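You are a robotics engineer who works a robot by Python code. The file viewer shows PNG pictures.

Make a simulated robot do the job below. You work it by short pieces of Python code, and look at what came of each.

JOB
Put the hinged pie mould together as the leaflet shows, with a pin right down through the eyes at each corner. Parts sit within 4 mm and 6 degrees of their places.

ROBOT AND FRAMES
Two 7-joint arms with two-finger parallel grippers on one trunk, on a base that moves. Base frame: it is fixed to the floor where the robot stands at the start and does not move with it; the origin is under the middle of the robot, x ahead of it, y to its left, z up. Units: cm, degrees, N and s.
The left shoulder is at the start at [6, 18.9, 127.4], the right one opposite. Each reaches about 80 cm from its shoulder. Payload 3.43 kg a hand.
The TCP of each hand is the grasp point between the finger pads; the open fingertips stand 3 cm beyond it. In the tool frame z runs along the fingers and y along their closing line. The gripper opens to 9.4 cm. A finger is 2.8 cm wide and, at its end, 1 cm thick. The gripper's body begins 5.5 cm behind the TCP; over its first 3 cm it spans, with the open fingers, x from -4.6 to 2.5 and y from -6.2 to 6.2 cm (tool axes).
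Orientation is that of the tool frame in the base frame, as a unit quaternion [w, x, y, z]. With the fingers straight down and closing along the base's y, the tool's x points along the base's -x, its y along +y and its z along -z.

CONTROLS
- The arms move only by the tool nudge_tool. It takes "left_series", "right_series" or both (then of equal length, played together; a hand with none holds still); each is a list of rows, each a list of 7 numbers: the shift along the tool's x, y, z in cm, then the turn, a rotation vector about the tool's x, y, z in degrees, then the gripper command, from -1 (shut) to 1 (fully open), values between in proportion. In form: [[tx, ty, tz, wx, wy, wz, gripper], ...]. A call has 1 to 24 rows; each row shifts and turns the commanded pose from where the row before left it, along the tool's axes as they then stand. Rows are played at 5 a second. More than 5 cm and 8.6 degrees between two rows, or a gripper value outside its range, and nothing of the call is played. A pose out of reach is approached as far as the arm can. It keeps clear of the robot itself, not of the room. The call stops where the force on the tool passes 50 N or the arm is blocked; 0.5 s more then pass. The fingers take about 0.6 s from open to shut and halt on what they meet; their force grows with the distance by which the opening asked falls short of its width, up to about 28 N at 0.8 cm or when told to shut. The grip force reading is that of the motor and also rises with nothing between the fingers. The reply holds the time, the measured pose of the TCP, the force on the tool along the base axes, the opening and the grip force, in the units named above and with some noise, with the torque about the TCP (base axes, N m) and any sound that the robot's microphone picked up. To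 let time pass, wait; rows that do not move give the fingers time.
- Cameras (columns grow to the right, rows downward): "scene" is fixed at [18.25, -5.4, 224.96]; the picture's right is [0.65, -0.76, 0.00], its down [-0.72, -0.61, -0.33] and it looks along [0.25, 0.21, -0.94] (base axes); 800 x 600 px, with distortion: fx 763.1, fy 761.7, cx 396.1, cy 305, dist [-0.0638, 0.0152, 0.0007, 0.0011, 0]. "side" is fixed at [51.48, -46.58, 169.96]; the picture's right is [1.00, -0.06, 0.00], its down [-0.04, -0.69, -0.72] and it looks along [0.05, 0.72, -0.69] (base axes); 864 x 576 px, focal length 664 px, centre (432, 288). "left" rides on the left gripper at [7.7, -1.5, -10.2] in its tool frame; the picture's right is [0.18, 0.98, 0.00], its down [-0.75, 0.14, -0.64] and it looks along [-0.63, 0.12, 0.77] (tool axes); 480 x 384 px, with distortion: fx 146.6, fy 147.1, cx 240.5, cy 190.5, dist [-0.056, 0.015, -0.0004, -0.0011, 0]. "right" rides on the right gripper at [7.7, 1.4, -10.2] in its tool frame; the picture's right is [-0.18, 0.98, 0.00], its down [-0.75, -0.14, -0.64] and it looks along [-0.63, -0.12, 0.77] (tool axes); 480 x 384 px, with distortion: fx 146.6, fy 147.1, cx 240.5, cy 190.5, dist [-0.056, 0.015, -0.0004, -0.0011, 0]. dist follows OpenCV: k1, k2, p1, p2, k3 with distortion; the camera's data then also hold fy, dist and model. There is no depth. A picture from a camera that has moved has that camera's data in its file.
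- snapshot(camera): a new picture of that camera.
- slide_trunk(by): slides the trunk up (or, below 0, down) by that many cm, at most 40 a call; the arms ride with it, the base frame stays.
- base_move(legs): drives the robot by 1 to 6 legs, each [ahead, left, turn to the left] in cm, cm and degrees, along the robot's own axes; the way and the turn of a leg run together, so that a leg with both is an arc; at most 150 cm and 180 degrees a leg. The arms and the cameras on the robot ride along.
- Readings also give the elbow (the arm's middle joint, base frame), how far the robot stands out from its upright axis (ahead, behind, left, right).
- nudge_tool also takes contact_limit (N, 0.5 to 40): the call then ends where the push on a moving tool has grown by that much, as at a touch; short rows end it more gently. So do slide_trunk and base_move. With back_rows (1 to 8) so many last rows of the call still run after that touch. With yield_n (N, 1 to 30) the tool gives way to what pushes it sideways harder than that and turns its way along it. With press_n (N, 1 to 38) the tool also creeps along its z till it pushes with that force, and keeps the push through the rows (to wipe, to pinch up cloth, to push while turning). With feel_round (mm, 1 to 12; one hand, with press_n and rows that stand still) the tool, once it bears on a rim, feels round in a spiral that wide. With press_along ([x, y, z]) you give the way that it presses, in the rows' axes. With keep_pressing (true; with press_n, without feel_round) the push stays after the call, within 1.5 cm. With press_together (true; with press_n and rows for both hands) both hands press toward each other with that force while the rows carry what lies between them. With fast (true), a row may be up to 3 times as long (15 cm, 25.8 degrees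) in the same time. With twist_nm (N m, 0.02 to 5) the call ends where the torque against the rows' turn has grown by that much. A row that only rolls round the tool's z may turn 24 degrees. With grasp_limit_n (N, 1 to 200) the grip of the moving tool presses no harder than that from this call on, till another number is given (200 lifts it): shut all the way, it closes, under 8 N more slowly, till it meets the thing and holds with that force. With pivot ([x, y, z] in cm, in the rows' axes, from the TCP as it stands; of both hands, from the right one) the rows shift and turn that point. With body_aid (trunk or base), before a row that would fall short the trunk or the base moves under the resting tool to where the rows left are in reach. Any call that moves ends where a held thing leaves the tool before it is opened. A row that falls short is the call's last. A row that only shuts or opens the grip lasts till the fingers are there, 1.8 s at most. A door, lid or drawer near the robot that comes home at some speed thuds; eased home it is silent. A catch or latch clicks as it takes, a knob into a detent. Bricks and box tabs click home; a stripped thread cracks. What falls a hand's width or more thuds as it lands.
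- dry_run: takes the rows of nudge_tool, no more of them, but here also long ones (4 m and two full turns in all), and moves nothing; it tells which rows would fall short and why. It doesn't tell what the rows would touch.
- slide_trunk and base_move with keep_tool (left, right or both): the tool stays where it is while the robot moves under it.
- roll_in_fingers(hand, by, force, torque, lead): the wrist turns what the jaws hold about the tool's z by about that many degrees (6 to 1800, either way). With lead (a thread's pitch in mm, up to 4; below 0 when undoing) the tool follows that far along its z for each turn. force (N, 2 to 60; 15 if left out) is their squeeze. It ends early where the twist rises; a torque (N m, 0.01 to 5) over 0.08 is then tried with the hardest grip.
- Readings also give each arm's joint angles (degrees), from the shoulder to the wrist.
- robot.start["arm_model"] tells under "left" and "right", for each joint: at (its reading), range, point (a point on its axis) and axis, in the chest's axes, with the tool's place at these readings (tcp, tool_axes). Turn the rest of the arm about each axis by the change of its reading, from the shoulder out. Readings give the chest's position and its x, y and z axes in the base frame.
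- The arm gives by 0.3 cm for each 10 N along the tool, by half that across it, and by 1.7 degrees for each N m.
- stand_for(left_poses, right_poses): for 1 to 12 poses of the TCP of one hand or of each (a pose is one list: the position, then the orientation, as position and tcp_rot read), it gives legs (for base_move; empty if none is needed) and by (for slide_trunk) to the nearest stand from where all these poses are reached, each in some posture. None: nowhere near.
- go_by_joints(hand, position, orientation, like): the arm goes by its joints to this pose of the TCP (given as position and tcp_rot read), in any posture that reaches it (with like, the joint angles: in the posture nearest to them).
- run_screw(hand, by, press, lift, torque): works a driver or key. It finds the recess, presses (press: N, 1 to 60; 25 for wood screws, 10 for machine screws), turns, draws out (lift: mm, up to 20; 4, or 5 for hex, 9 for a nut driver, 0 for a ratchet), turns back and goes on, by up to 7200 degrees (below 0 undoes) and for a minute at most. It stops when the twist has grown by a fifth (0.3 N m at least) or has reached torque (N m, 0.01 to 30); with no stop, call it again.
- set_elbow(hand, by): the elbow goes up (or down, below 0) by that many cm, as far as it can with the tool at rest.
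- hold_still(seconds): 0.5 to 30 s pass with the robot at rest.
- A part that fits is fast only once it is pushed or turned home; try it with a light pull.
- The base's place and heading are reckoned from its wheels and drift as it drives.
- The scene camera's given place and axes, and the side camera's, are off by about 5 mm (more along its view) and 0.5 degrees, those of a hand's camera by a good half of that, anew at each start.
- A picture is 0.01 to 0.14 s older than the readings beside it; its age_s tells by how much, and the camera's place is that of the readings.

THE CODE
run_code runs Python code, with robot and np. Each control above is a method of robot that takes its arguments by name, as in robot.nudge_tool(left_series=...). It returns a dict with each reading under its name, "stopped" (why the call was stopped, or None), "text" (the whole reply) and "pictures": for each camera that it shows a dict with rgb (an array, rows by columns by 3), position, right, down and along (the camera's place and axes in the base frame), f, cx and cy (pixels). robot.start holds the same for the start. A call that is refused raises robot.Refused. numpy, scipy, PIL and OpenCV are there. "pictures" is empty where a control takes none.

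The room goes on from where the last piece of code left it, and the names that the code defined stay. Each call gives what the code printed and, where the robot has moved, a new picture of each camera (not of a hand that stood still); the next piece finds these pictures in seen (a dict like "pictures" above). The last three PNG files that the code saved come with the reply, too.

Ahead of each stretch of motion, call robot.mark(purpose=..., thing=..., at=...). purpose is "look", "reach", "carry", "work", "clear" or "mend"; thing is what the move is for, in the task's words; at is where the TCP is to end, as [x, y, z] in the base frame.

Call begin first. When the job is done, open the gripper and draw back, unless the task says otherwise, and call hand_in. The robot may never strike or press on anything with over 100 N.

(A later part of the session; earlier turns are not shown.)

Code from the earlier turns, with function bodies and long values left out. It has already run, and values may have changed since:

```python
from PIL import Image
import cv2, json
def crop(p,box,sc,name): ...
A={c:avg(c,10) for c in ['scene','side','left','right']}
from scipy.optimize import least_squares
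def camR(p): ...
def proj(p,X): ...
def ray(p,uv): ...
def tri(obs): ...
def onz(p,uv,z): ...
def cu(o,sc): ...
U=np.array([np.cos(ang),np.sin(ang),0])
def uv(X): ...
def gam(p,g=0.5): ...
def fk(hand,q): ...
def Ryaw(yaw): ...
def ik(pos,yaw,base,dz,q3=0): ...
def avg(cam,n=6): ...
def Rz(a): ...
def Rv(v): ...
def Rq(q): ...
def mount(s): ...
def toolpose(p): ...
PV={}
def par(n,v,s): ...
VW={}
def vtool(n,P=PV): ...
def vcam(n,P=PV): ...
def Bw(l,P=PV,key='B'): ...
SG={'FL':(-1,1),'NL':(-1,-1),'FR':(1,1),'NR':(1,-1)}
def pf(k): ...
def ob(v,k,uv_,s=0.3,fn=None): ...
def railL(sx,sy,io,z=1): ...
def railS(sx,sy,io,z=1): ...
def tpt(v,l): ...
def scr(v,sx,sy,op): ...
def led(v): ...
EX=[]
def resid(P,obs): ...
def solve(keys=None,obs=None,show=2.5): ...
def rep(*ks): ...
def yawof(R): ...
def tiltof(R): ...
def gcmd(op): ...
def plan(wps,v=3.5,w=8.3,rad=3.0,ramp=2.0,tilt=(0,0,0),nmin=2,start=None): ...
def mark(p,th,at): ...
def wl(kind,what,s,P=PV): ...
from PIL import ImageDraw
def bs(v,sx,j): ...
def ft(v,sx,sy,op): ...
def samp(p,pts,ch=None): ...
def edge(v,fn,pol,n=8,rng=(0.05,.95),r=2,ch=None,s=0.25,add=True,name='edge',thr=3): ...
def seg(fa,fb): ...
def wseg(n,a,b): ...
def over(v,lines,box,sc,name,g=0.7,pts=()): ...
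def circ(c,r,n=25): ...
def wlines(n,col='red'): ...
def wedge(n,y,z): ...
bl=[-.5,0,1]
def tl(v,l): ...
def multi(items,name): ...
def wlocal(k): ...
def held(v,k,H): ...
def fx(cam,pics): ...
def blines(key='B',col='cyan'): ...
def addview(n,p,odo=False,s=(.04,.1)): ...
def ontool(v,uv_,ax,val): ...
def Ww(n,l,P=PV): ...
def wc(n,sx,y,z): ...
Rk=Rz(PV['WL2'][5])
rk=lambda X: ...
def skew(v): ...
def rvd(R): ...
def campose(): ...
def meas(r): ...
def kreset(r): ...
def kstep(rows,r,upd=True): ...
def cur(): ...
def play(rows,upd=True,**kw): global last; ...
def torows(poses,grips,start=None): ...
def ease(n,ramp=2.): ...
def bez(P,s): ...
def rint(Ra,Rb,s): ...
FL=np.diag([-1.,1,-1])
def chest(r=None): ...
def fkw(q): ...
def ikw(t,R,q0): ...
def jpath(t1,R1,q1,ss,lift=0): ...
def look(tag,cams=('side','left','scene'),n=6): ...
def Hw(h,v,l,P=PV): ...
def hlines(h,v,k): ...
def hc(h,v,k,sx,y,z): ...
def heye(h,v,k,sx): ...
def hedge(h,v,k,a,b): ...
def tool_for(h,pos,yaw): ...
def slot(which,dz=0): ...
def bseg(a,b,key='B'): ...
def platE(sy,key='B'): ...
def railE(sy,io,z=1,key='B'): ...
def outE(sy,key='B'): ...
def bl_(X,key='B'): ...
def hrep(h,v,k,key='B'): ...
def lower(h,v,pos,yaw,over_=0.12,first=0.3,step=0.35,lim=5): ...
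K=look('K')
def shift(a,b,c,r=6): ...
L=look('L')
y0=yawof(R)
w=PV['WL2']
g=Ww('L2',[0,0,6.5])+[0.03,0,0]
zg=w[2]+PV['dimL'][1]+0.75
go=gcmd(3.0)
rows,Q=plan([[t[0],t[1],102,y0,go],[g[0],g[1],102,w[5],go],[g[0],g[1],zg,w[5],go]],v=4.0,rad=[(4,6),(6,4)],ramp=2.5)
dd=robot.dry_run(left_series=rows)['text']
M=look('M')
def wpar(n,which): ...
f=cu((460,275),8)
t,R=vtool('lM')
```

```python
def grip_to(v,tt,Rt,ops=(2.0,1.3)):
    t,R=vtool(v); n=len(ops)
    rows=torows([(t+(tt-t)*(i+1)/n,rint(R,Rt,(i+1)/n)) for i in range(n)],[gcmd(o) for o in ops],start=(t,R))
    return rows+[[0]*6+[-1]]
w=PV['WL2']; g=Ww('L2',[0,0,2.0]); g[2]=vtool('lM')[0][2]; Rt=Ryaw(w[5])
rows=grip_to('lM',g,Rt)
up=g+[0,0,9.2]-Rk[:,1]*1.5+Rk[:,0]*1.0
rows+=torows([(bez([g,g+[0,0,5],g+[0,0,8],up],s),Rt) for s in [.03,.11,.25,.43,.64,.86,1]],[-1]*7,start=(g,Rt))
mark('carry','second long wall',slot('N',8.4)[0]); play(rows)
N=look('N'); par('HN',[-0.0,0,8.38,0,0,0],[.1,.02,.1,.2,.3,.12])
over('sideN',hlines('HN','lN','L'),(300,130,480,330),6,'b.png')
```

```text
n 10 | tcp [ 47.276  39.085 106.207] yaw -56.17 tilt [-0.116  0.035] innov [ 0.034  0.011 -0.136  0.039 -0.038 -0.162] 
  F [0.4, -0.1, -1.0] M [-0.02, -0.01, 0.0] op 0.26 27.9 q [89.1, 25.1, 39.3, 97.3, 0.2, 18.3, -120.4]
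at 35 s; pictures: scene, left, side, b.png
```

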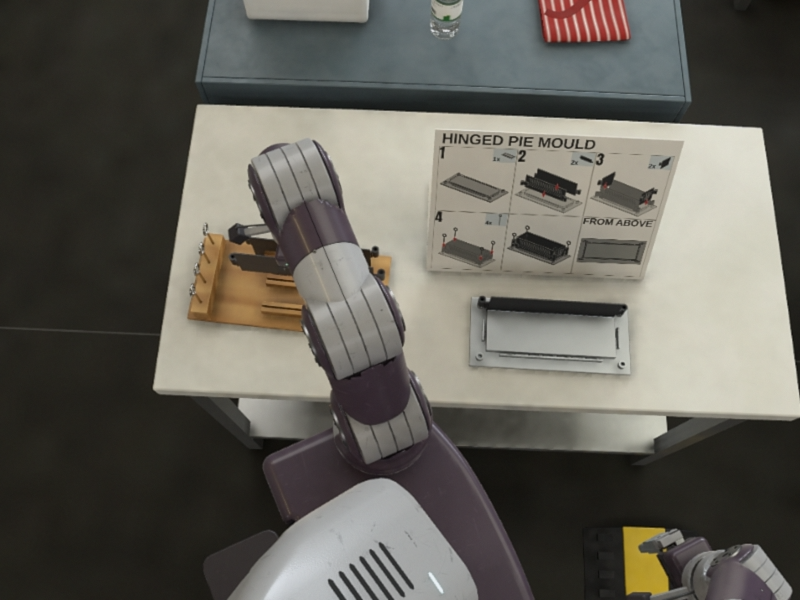

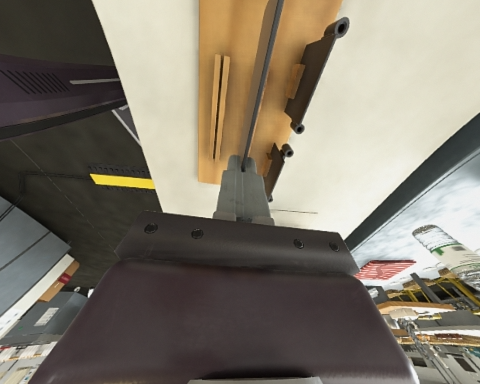

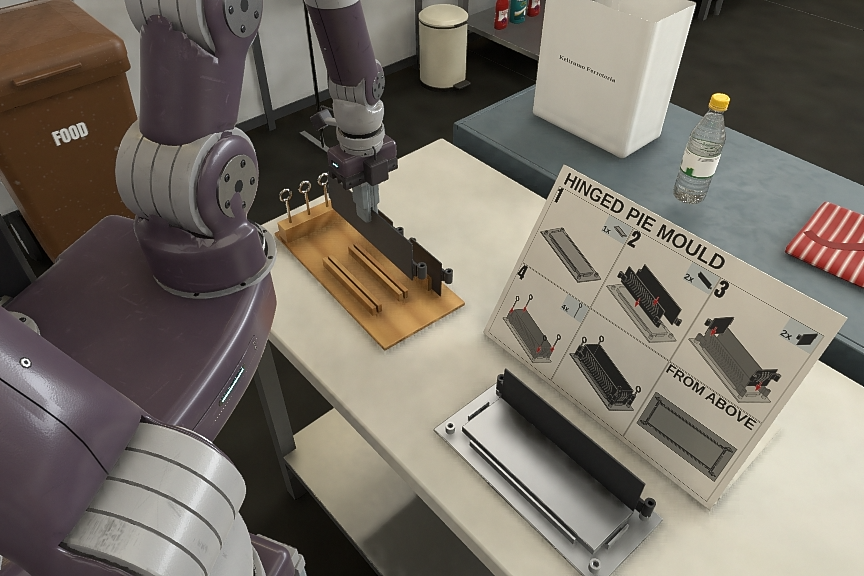

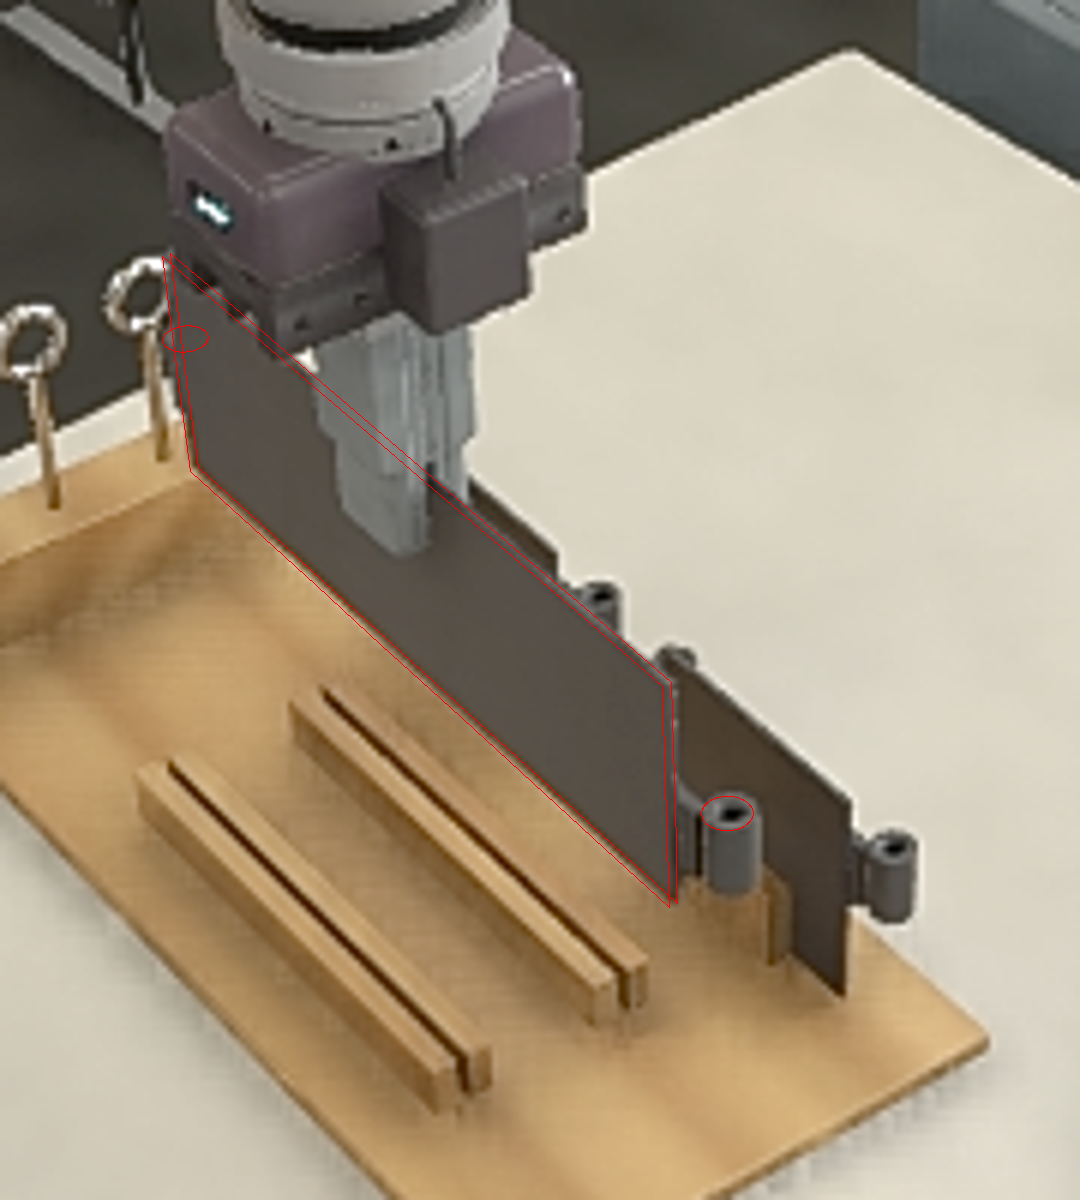

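```python
def obstacles(ws):
    pts=[]
    for n in ws:
        Lh=PV['dim'+n[0]][0]
        pts+=[Ww(n,[x,0,z]) for x in np.linspace(-Lh,Lh,int(Lh*4)) for z in np.linspace(0,7.6,12)]+[Ww(n,wl(n[0],'eye',s)) for s in(-1,1)]
    a,b,c=PV['p_leafBL'],PV['p_leafBR'],PV['p_leafTL']
    lf=[a+(b-a)*i+(c-a)*j for i in np.linspace(0,1,43) for j in np.linspace(0,1,31)]
    return np.array(pts),np.array(lf)
from scipy.spatial import cKDTree
HANDP=np.array([[x,y,z] for x in(-2.5,2.5) for y in(-5,5) for z in(-5.5,-11)]+[[-4.6,y,-6] for y in(-2,2)]+[[x,-1.5,z] for x,z in((8,-9.3),(10.5,-11.5))]+[[x,y,3] for x in(-1.4,1.4) for y in(-2.5,0,2.5)])
def clear(poses,ws,h=None,k='L'):
    o,lf=obstacles(ws); to,tf=cKDTree(o),cKDTree(lf); out=[]
    pts=HANDP
    if h:
        x=PV[h]; Lh=PV['dim'+k][0]+1.9; pts=np.vstack([pts,x[:3]+np.array([[a,0,z] for a in np.linspace(-Lh,Lh,50) for z in(0,4,7.6)])@(Rv(x[3:])@FL).T])
    for t,R in poses:
        X=t+pts@R.T; out.append([to.query(X)[0].min(),tf.query(X)[0].min(),(X@U).min()])
    return np.array(out).round(1).T
sm=lambda x:(lambda y:y*y*(3-2*y))(np.clip(x,0,1))
d,Rd=tool_for('HN',*slot('N',1.25+0.8)); t,R=cur(); y0=yawof(R); yd=yawof(Rd); ti=tiltof(R); print(d,y0,yd)
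sy=ease(24,1.6); sp=np.r_[ease(22,4),1,1]; mid=(t+d)/2-U*1.5; poses=[]
for i in range(24):
    p=bez([t,mid,d],sp[i]); p[2]=t[2]+(d[2]-t[2])*sm((i+1-18.5)/5.5)
    poses.append((p,Rv(ti*(1-sy[i]))@Ryaw(y0+(yd-y0)*sy[i])))
cl_=clear(poses,['LF','S1','S2'],'HN'); print(cl_)
rows=torows(poses,[-1]*24); print(np.abs(np.array(rows)).max(0))
dd=robot.dry_run(left_series=rows)['text']; print(dd); assert 'every row' in dd and cl_[0].min()>1.2 and cl_[1].min()>2.5
play(rows)
O=look('O',('side','left','scene','right'))
over('lO',hlines('HN','lO','L')+blines()+wlines('LF','yellow'),(100,0,330,225),5.5,'a.png',g=1); over('sideO',hlines('HN','lO','L')+blines(),(425,320,680,576),5.5,'b.png')
over('sceneO',hlines('HN','lO','L')+blines(),(455,260,655,390),6,'c.png')
```

```text
[66.729 -2.683 98.949] -56.170965640925296 126.85390640961229
[[ 6.7  5.7  5.1  5.1  5.7  6.7  8.   9.5 10.9 11.4  9.8  8.1  6.4  4.8  3.4  2.5  2.   1.9  2.   2.6  4.2  6.   5.8  5.9]
 [12.8 11.2  9.5  7.7  6.2  5.1  4.4  3.9  3.5  3.4  3.5  3.7  4.3  5.   5.9  7.1  8.5 10.  11.6 12.7 13.5 14.5 15.9 15.9]
 [56.2 55.7 55.  54.4 52.  49.8 47.8 46.  44.4 43.2 42.2 41.5 41.1 41.  41.2 41.6 42.3 43.3 44.5 46.  46.4 46.5 46.8 46.9]]
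[2.041 2.556 1.941 0.005 0.005 8.134 1.   ]
every row is in reach
n 24 | tcp [66.761 -2.717 98.93 ] yaw 126.89 tilt [ 0.032 -0.142] innov [ 0.039 -0.045 -0.025  0.049 -0.239  0.054] 
  F [0.5, -0.3, -1.8] M [0.03, -0.01, 0.01] op 0.26 28.3 q [7.8, 40.9, 37.5, 88.6, -0.5, 12.8, 144.8]
at 41 s; pictures: scene, left, side, a.png, b.png, c.png
```

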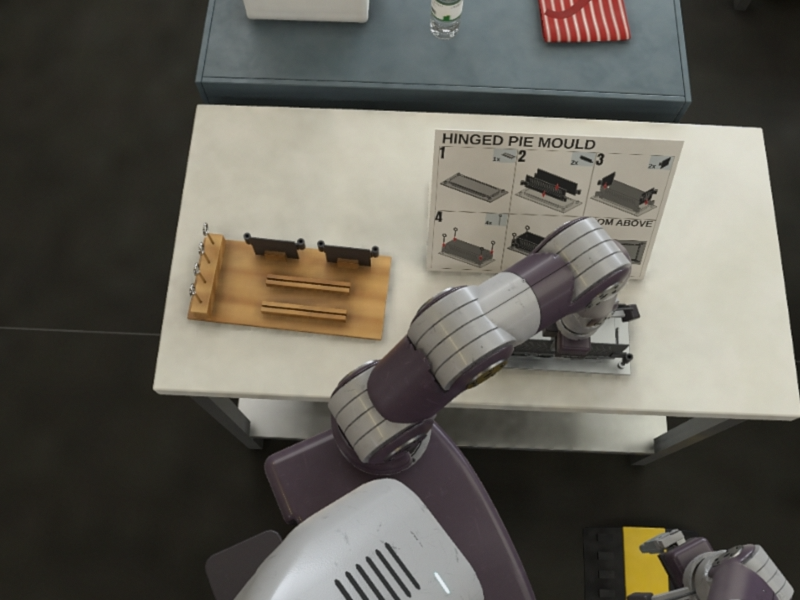

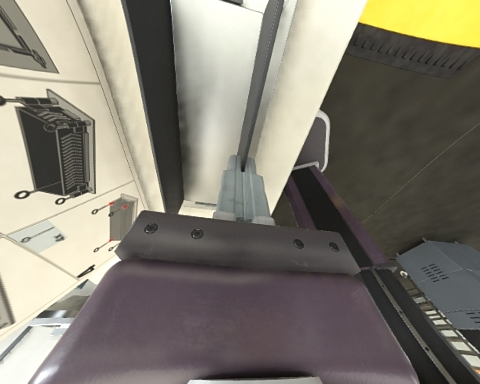

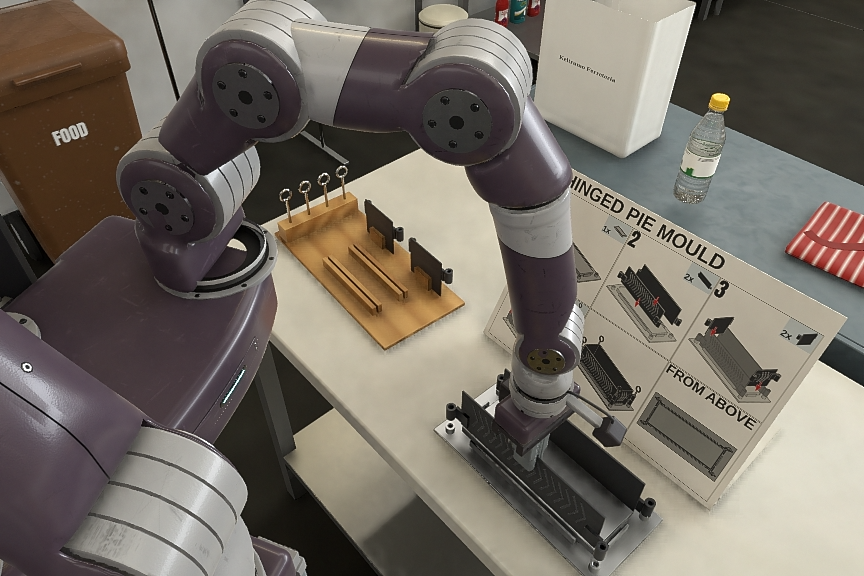

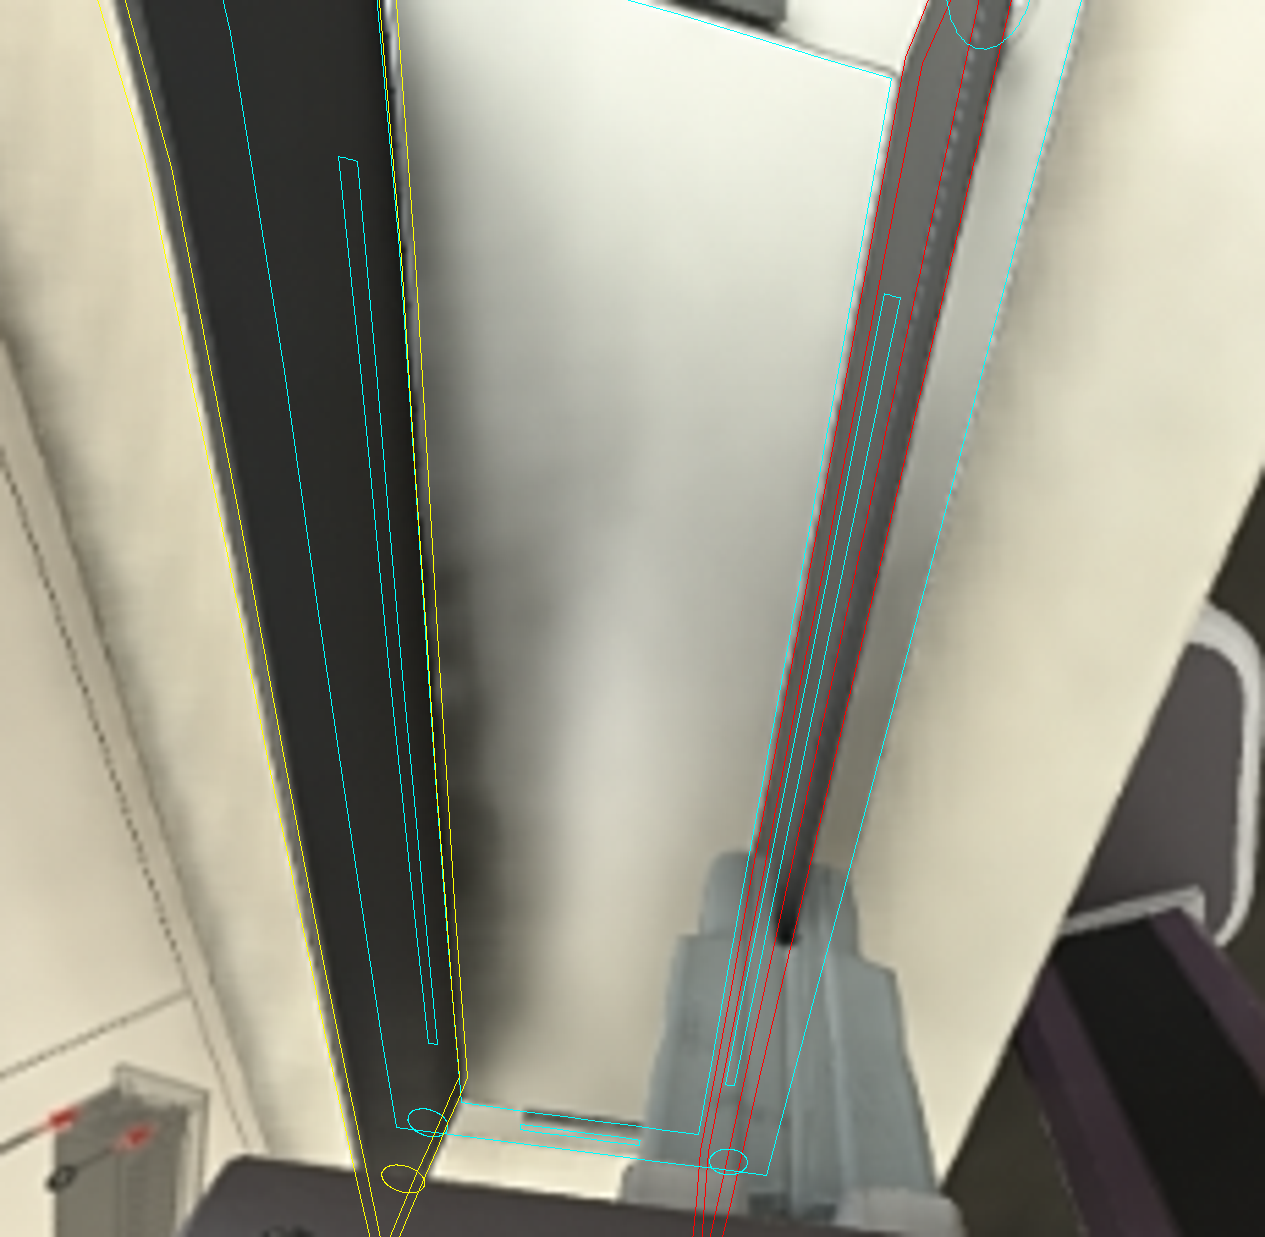

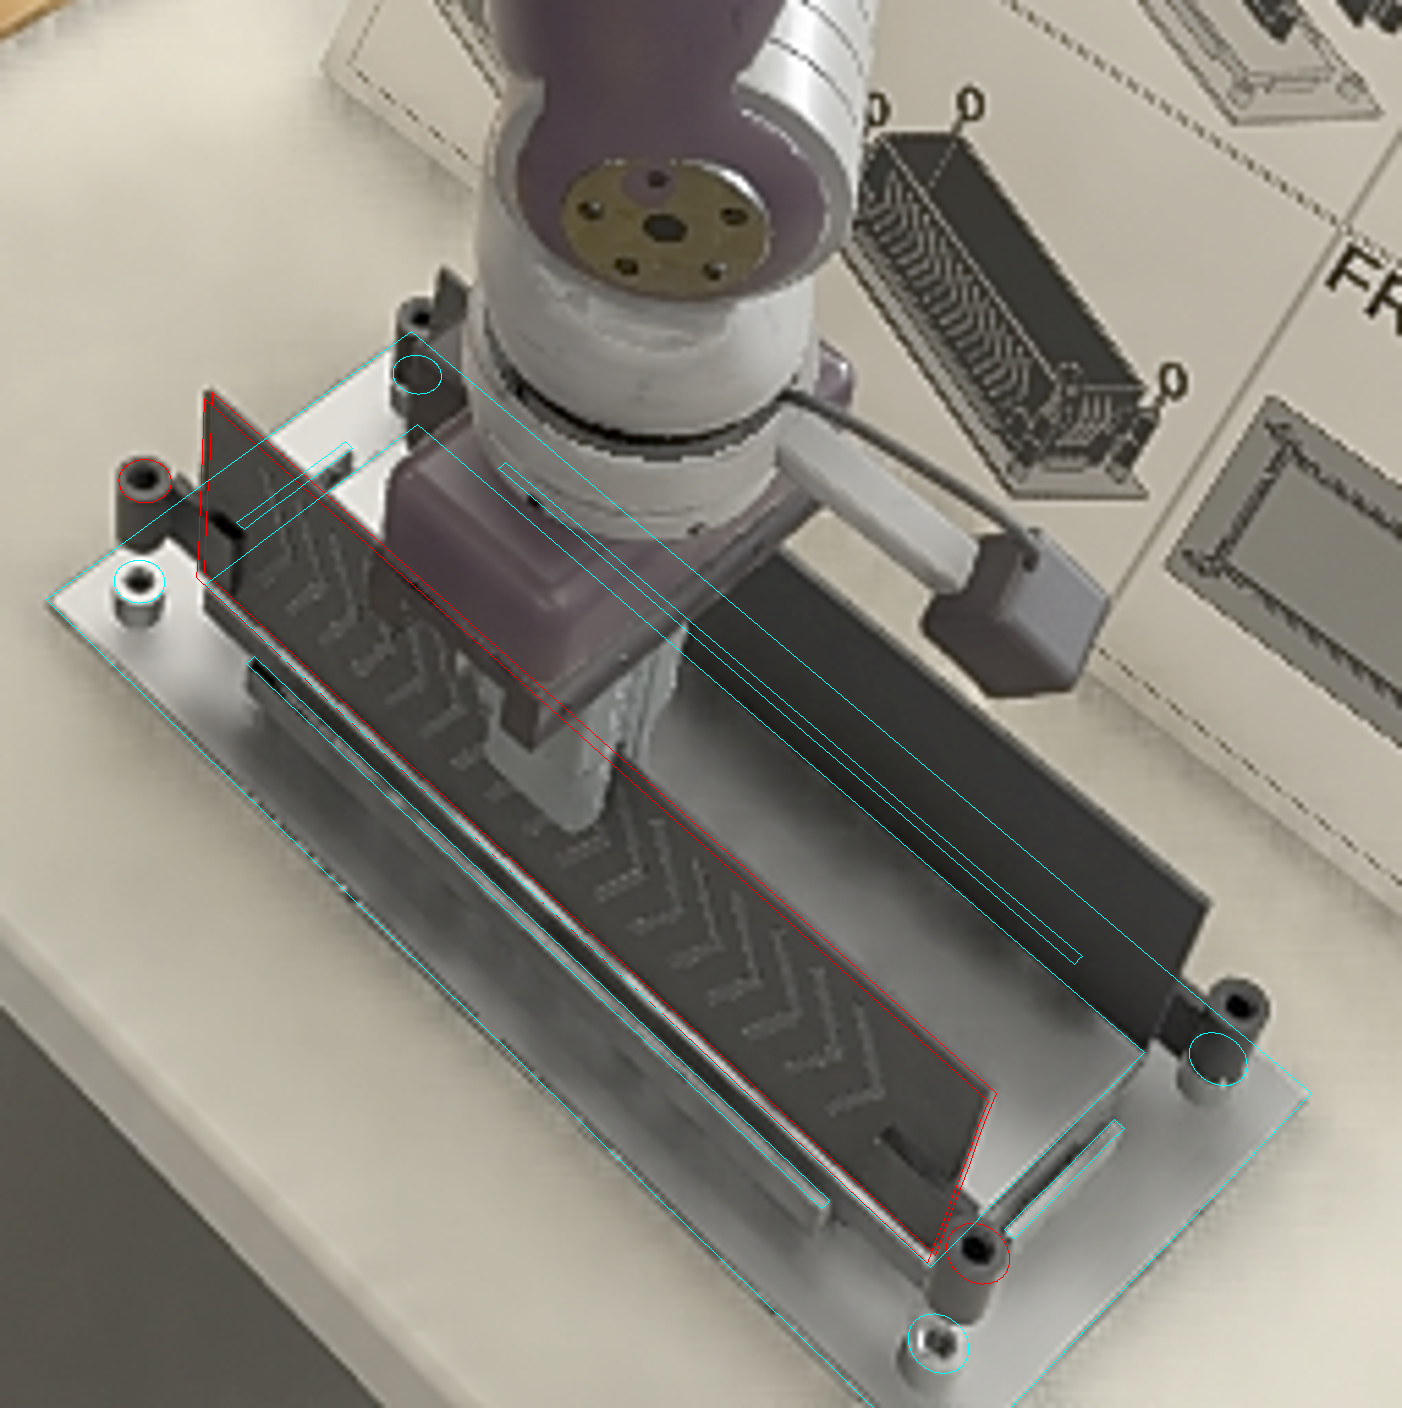

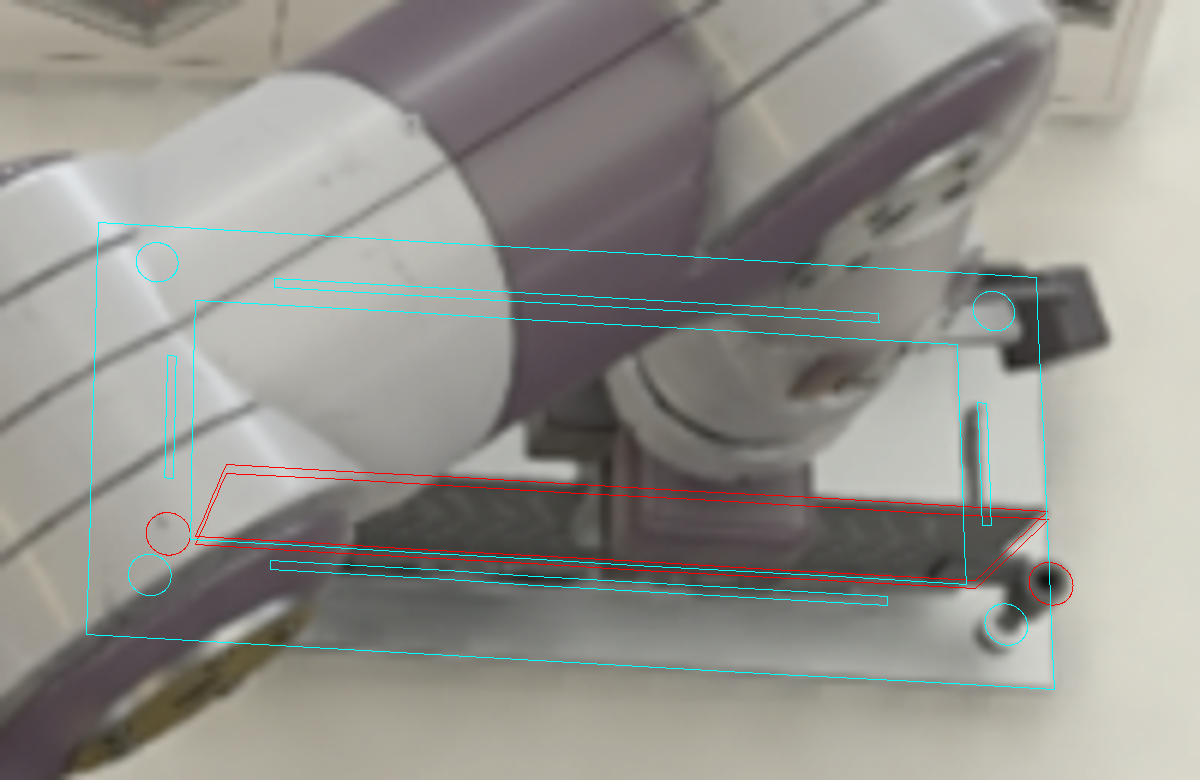

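```python
h,v='HN','lO'
f=cu((425,320),5.5); ob('sideO','e',f(977,1249),.25,heye(h,v,'L',-1)); ob('sideO','e',f(144,478),.25,heye(h,v,'L',1)); ob('sideO','e',f(209,388),.4,hc(h,v,'L',1,-1,1)); ob('sideO','e',f(996,1091),.4,hc(h,v,'L',-1,-1,1))
f=cu((455,260),6); ob('sceneO','e',f(1048,580),.3,heye(h,v,'L',-1))
f=cu((300,130),6); ob('sideN','e',f(734,813),.25,heye(h,'lN','L',1))
print(edge('sideO',hedge(h,v,'L',(-1,1,0),(1,1,0)),-1,r=1.2))
print(edge('sceneO',hedge(h,v,'L',(-1,-1,1),(1,-1,1)),1,rng=(.13,.25),n=3))
print(edge(v,hedge(h,v,'L',(-1,1,1),(1,1,1)),-1,rng=(.1,.35)))
print(edge(v,hedge(h,v,'L',(-1,-1,0),(1,-1,0)),1,rng=(.04,.55)))
print(edge(v,wedge('LF',1,1),1,rng=(.45,.85))); print(edge(v,outE(-1),0,rng=(.5,.9),ch=[-1,0,1],n=6,s=.4))
def platEnd(sx,key='B'): return bseg(lambda P:P['plat']*[sx,-1,1],lambda P:P['plat']*[sx,1,1],key)
print(edge(v,platEnd(1),-1,rng=(.3,.42),n=3))
solve(show=4); rep('HN','B','wt','v_lO'); hrep(h,v,'L')
crop(O['left'],(210,0,300,70),14,'a.png')
```

```text
[ nan  nan  nan 1.15 1.15 1.1  1.1  1.1 ]
[0.25 0.5  0.25]
[-0.45 -0.5  -0.35 -0.35 -0.4  -0.35 -0.2  -0.3 ]
[0.5  0.45 0.5  0.4  0.2  0.55 0.3  0.75]
[-1.2  -1.   -0.85 -0.8  -1.   -0.7  -0.75 -0.7 ]
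[1.3  1.   1.1  1.6  1.55 1.55]
[1.45 1.2  1.25]
rms 0.7396629567975904
   lC edge [1.419 0.   ]
   lC edge [-1.225  0.   ]
HN [-0.094 -0.045  8.255  0.336 -0.109 -0.009] +- [0.032 0.012 0.057 0.09  0.142 0.065]
B [ 70.055  -0.21   88.489 -53.146] +- [0.025 0.027 0.06  0.05 ]
wt [0.264] +- [0.009]
v_lO [ 0.032  0.011 -0.102  0.065 -0.055  0.075] +- [0.03  0.031 0.03  0.074 0.075 0.063]
bottom [11.9   -3.999  2.071] top [11.906 -4.078  9.638] eye [13.127 -4.943  5.635]
bottom [-11.976  -4.053   2.09 ] top [-11.97   -4.132   9.657] eye [-13.193  -5.002   5.656]
at 41 s; pictures: a.png
```

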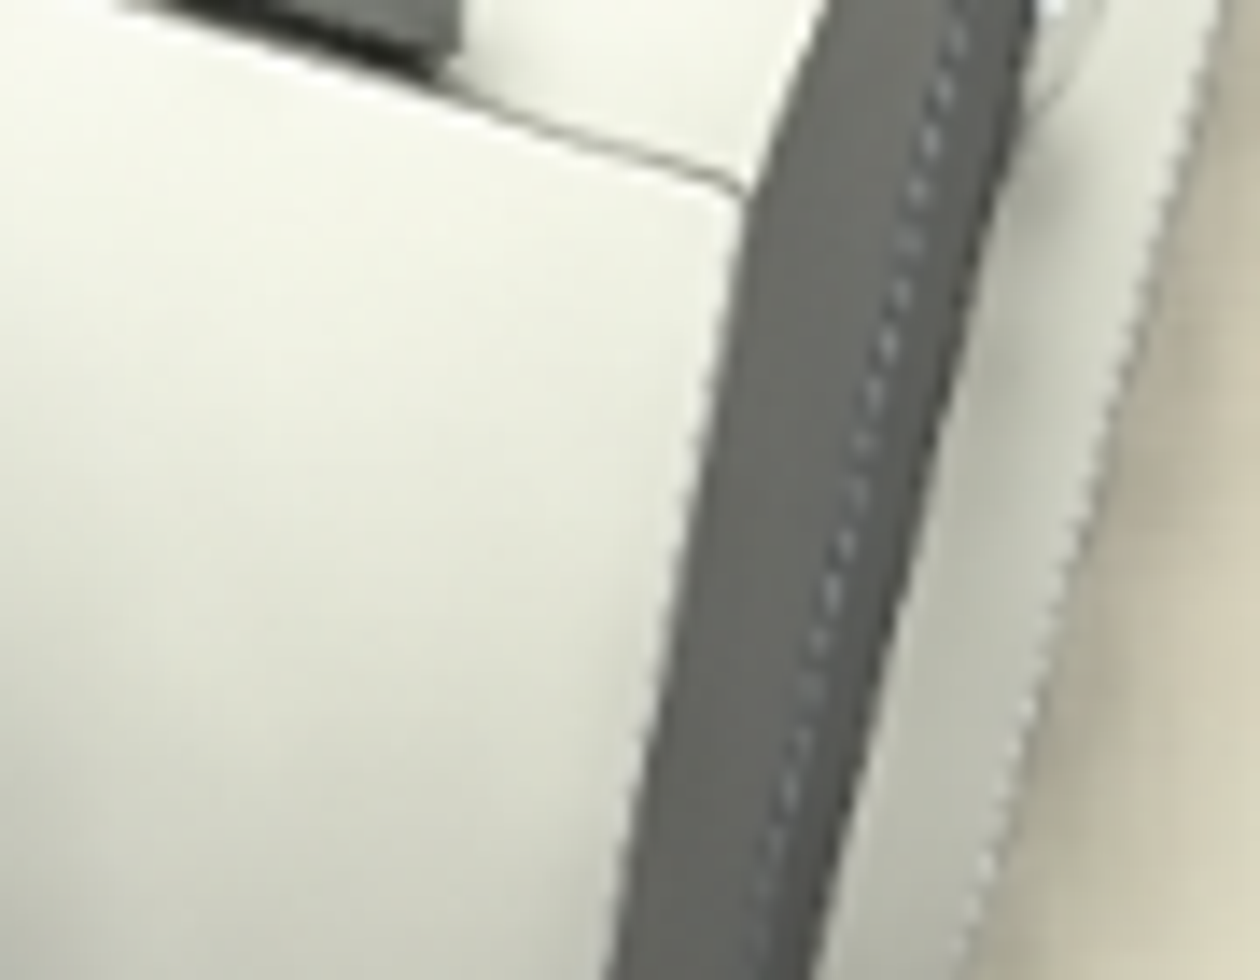

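```python
BK=['B']
def slot(which,dz=0):
    yl=((PV['plat'][1]+PV['rl'][1])/2+PV['sock'][1]-PV['eoff'][0])/2; xs=((PV['plat'][0]+PV['rs'][1])/2+PV['sock'][0]-PV['eoff'][0])/2
    l,a={'F':([0,yl,dz],0),'N':([0,-yl,dz],180),'R':([xs,0,dz],-90),'L':([-xs,0,dz],90)}[which]
    return Bw(l,PV,BK[0]),PV[BK[0]][3]+a
r=lower('HN','lO',*slot('N'),over_=0.15,first=0.4)
Pp=look('P')
over('lP',hlines('HN','lP','L')+blines(),(130,0,330,225),4,'a.png',g=1); over('sideP',hlines('HN','lP','L'),(425,350,680,576),5.5,'b.png')
hrep('HN','lP','L')
```

```text
shift [-0.035 -0.065 -2.08 ] turn [-0.395  0.449 -0.128]
n 8 | tcp [66.666 -2.879 96.906] yaw 126.81 tilt [-0.113  0.246] innov None 
  F [0.6, 0.3, -1.2] M [0.03, -0.15, -0.04] op 0.26 28.5 q [7.8, 44.6, 37.7, 86.0, 0.8, 11.9, 143.4]
   > stopped in row 8 (left hand): the force on the tool changed by as much as was asked; the commanded pose now lies on the row's line, as far along as the tool got
bottom [11.939 -4.312  0.128] top [11.96  -4.322  7.695] eye [13.17  -5.227  3.698]
bottom [-11.938  -4.299   0.197] top [-11.916  -4.309   7.764] eye [-13.15   -5.213   3.774]
at 43 s; pictures: scene, left, side, a.png, b.png
```

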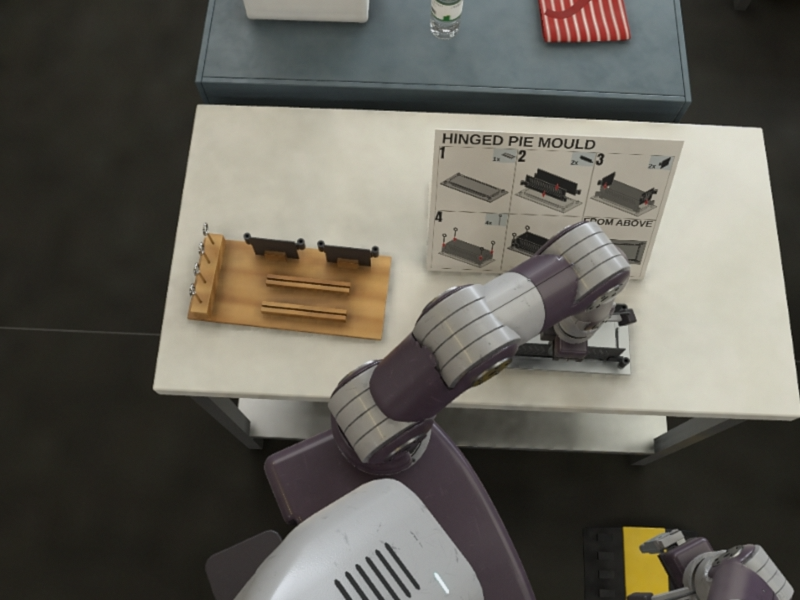

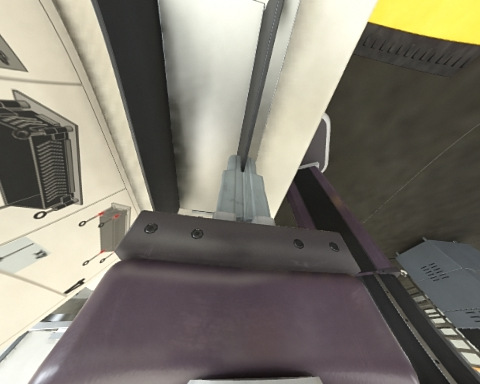

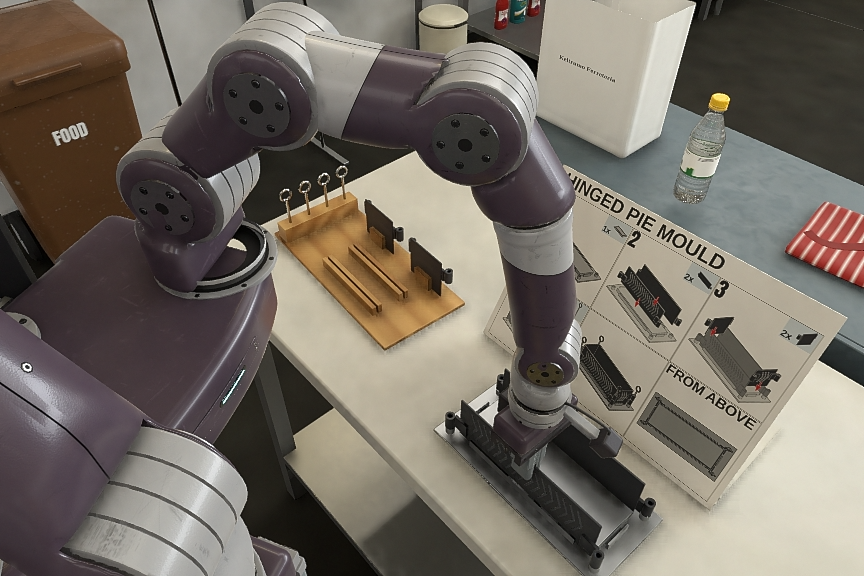

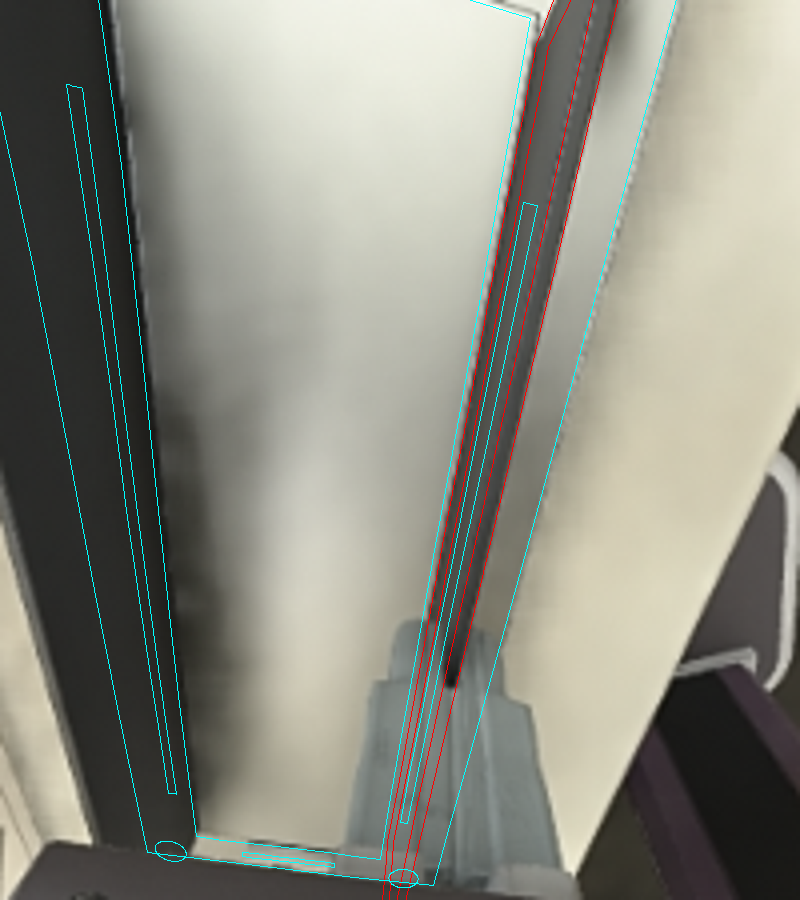

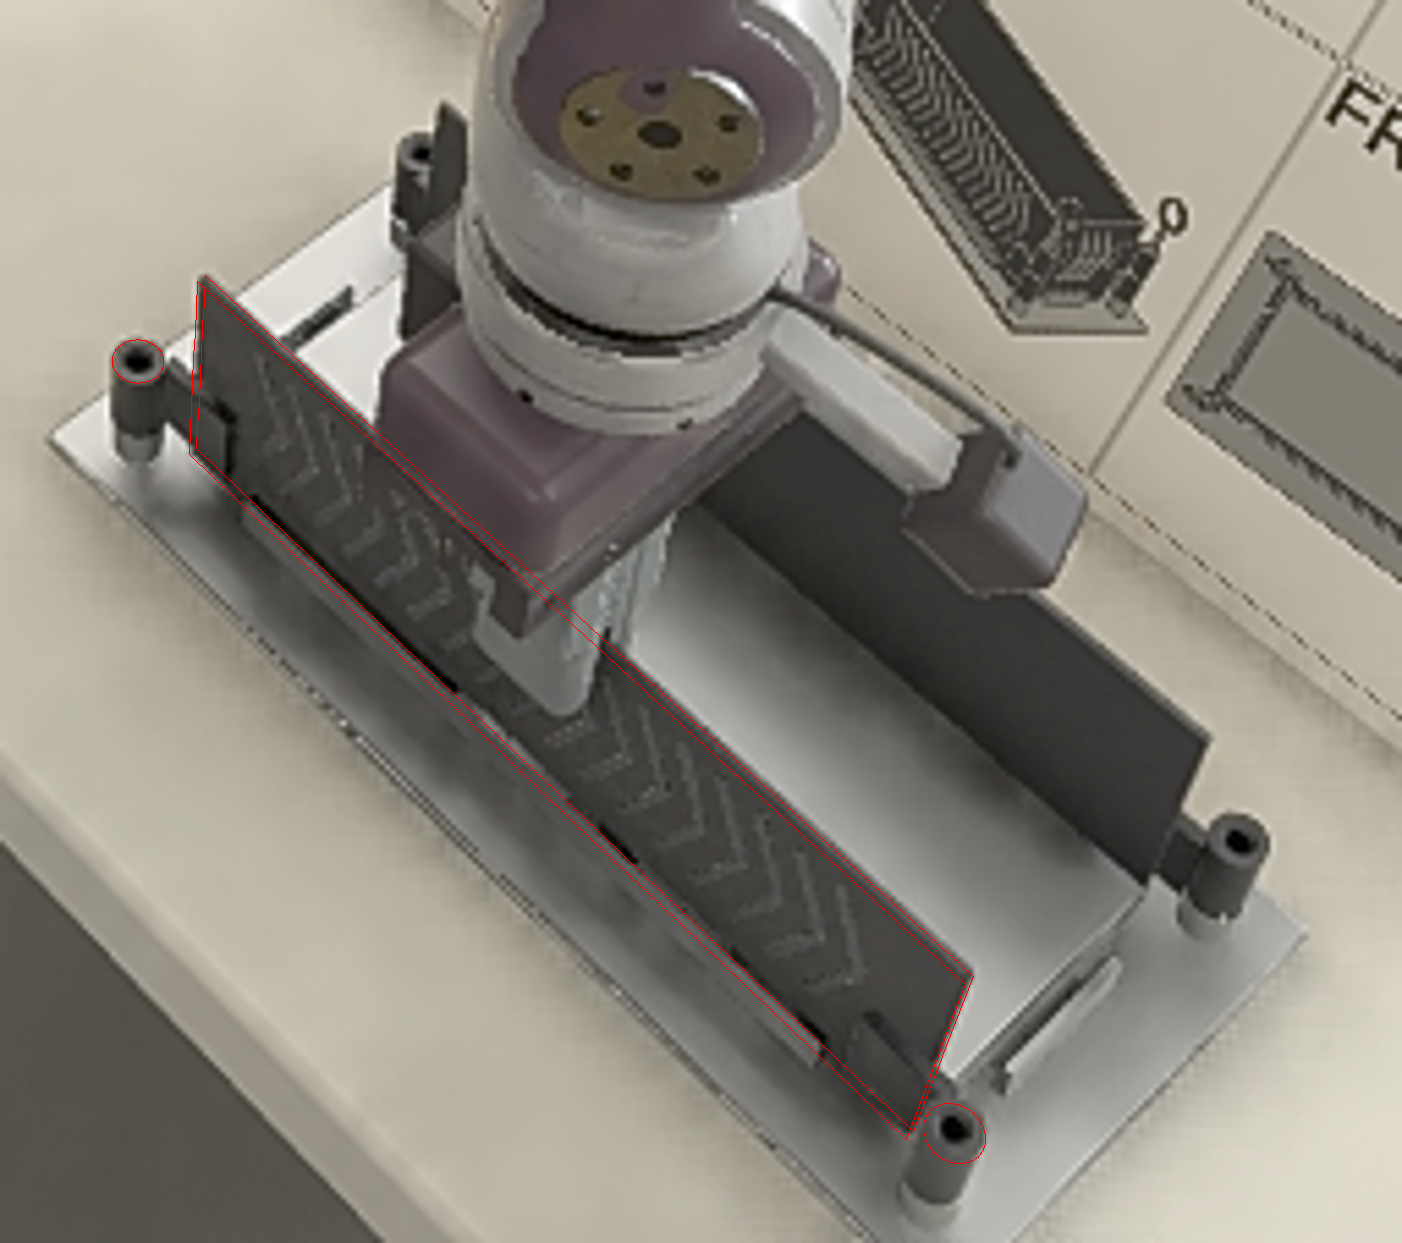

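```python
for k in ['baseNL','baseFR','eyeLFL','eyeLFR','LFtopR','baseNR']:
    X=pf(k)(PV); print(k,[shift(O[c],Pp[c],proj(vcam(c),X)[0],4) for c in('side','scene') if proj(vcam(c),X)[0][1]<570])
def zoom(v,Xs,r,sc,name,lines=(),g=.55):
    ims=[]
    for X in Xs:
        q=proj(vcam(v),X)[0].round().astype(int); box=(int(q[0]-r),int(q[1]-r),int(q[0]+r),int(q[1]+r)); over(v,lines,box,sc,'_t.jpg' if False else '/tmp/_t.png',g=g); ims.append(Image.open('/tmp/_t.png').copy()); print(v,box[:2],'at x',(len(ims)-1)*2*r*sc)
    o=Image.new('RGB',(sum(i.width for i in ims),ims[0].height)); 
    for i,m in enumerate(ims): o.paste(m,(i*m.width,0))
    o.save(name)
def axis(c,z,key=None): s=SG[c]; return Bw([s[0]*PV['sock'][0],s[1]*PV['sock'][1],z],PV,key or BK[0])
ls=[circ(axis(c,z),.68) for c in SG for z in(PV['dimL'][2],)]
zoom('sideP',[axis(c,2.5) for c in('NL','NR','FL','FR')],14,14,'a.png',ls)
```

```text
baseNL [(array([0.01, 0.01]), 0.9), (array([0.03, 1.73]), 6.0)]
baseFR [(array([0.01, 0.  ]), 0.5), (array([0.19, 0.1 ]), 36.5)]
eyeLFL [(array([0.02, 0.  ]), 8.2), (array([  0.01, 182.88]), 6.1)]
eyeLFR [(array([0.01, 0.01]), 1.0), (array([-0.06,  0.09]), 29.4)]
LFtopR [(array([0.  , 0.01]), 0.5), (array([0.02, 0.01]), 21.6)]
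baseNR [(array([0.01, 0.  ]), 0.7)]
sideP (437, 406) at x 0
sideP (583, 546) at x 392
sideP (487, 369) at x 784
sideP (635, 494) at x 1176
at 43 s; pictures: _t.png, a.png
```

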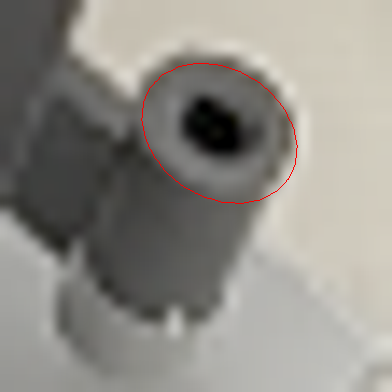

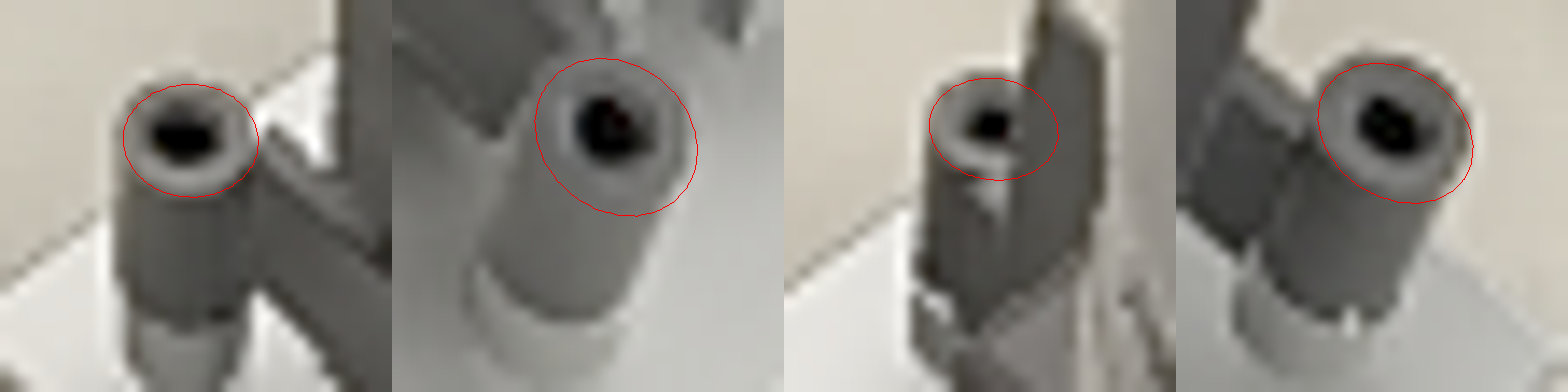

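```python
import io
def overim(v,lines,box,sc,g=0.7,pts=()):
    c=vcam(v) if isinstance(v,str) else v
    im=Image.fromarray(gam(c,g)).crop(box); im=im.resize((int(im.width*sc),int(im.height*sc)),Image.BICUBIC); d=ImageDraw.Draw(im)
    for L in lines:
        col='red'
        if isinstance(L,tuple): L,col=L
        L=np.asarray(L); L=np.vstack([np.linspace(L[i],L[i+1],8) for i in range(len(L)-1)]); cc=(L-c['position'])@camR(c)
        L=L[cc[:,2]>0.3*np.linalg.norm(cc,axis=1)]
        if len(L)<2: continue
        q=(proj(c,L)-box[:2])*sc; d.line([tuple(x) for x in q],fill=col,width=1)
    for X in pts:
        q=(proj(c,X)[0]-box[:2])*sc; d.line([q[0]-6,q[1],q[0]+6,q[1]],fill='cyan'); d.line([q[0],q[1]-6,q[0],q[1]+6],fill='cyan')
    return im
def over(v,lines,box,sc,name,g=0.7,pts=()): overim(v,lines,box,sc,g,pts).save(name)
def zoom(v,Xs,r,sc,name,lines=(),g=.55,pts=()):
    ims=[]; vs=v if isinstance(v,list) else [v]*len(Xs); Z=[]
    for v,X in zip(vs,Xs):
        q=proj(vcam(v),X)[0].round().astype(int); box=(int(q[0]-r),int(q[1]-r),int(q[0]+r),int(q[1]+r)); ims.append(overim(v,lines,box,sc,g,pts)); Z.append(box)
    o=Image.new('RGB',(sum(i.width for i in ims),ims[0].height))
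    for i,m in enumerate(ims): o.paste(m,(i*m.width,0))
    o.save(name); W=ims[0].width
    return lambda u,v_:np.array([Z[int(u//W)][0]+(u%W)/sc,Z[int(u//W)][1]+v_/sc])
t,R=cur(); mark('clear','second long wall',t+[0,0,4])
play([[0]*6+[gcmd(3.0)]])
Qq=look('Q')
for c in('NL','NR'): print(c,shift(Pp['side'],Qq['side'],proj(vcam('side'),axis(c,3.6))[0],4))
def rackfit(pics,keys):
    rows=[]
    for k,c in keys:
        X=pf(k)(PV) if isinstance(k,str) else k; q=proj(vcam(c),X)[0]; s,e=shift(A[c],pics[c],q,5); rows.append((c,X,q+s)); print(k,c,s,e)
    o=PV['WL2'][:3]; Tm=lambda x,X:o+Rz(x[2])@(X-o)+[x[0],x[1],0]
    r=least_squares(lambda x:np.concatenate([proj(vcam(c),Tm(x,X))[0]-q for c,X,q in rows]),[0,0,0],loss='soft_l1',f_scale=.1); print('rack',r.x,np.abs(r.fun).mean())
    return r.x,(lambda X:Tm(r.x,np.asarray(X)))
RKEYS=[(k,c) for k in('rackNR','rackFR','rackNL','pin1b','pin4b') for c in('side','scene')]
rx,RT=rackfit(Qq,RKEYS+[(k,c) for k in('eyeS1R','eyeS2R') for c in('side','scene')]+[('eyeS1L','scene'),('eyeS2L','scene')])
def rect(v,u0,u1,v0,v1,n=900):
    a,b,c=PV['p_leafBL'],PV['p_leafBR'],PV['p_leafTL']; m=int(n*(v1-v0)*30/((u1-u0)*42))
    uu,vv=np.meshgrid(np.linspace(u0,u1,n),np.linspace(v1,v0,m)); X=a+uu.reshape(-1,1)*(b-a)+vv.reshape(-1,1)*(c-a)
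    q=(proj(vcam(v),X)-.5).reshape(m,n,2).astype(np.float32); return cv2.remap(gam(VW[v],.7),q[...,0],q[...,1],cv2.INTER_CUBIC)
Image.fromarray(np.vstack([rect('side',.33,1,0.03,.42,1400),rect('lJ',.33,1,0.03,.42,1400)])).save('a.png')
```

```text
n 1 | tcp [66.698 -2.854 96.922] yaw 126.79 tilt [-0.112  0.249] innov [ 0.064  0.05   0.031  0.001  0.006 -0.052] 
  F [0.1, -0.6, 0.0] M [-0.01, 0.03, 0.01] op 2.95 0.1 q [7.8, 44.7, 37.6, 85.8, 0.9, 12.1, 143.3]
   > left_mean force: [0.15, 0.27, -0.18]
NL (array([0.  , 0.02]), 3.9)
NR (array([-0.06,  0.1 ]), 3.9)
rackNR side [ 0.47 -0.3 ] 21.8
rackNR scene [ 0.02 -0.8 ] 9.2
rackFR side [ 0.05 -0.01] 18.9
rackFR scene [ 0.01 -1.4 ] 2.8
rackNL side [0.57 0.04] 17.7
rackNL scene [ 0.1  -0.16] 4.6
pin1b side [0.15 0.04] 11.5
pin1b scene [ 0.08 -1.17] 5.1
pin4b side [0.23 0.01] 11.1
pin4b scene [ 0.14 -0.5 ] 2.2
eyeS1R side [ 0.93 -0.24] 11.7
eyeS1R scene [ 0.3  -0.93] 3.7
eyeS2R side [ 1.29 -0.34] 12.7
eyeS2R scene [ 0.19 -0.68] 10.1
eyeS1L scene [ 0.31 -0.56] 3.0
eyeS2L scene [ 0.32 -0.72] 5.7
rack [0.117 0.056 0.075] 0.21747418268339125
at 44 s; pictures: scene, left, side, a.png
```

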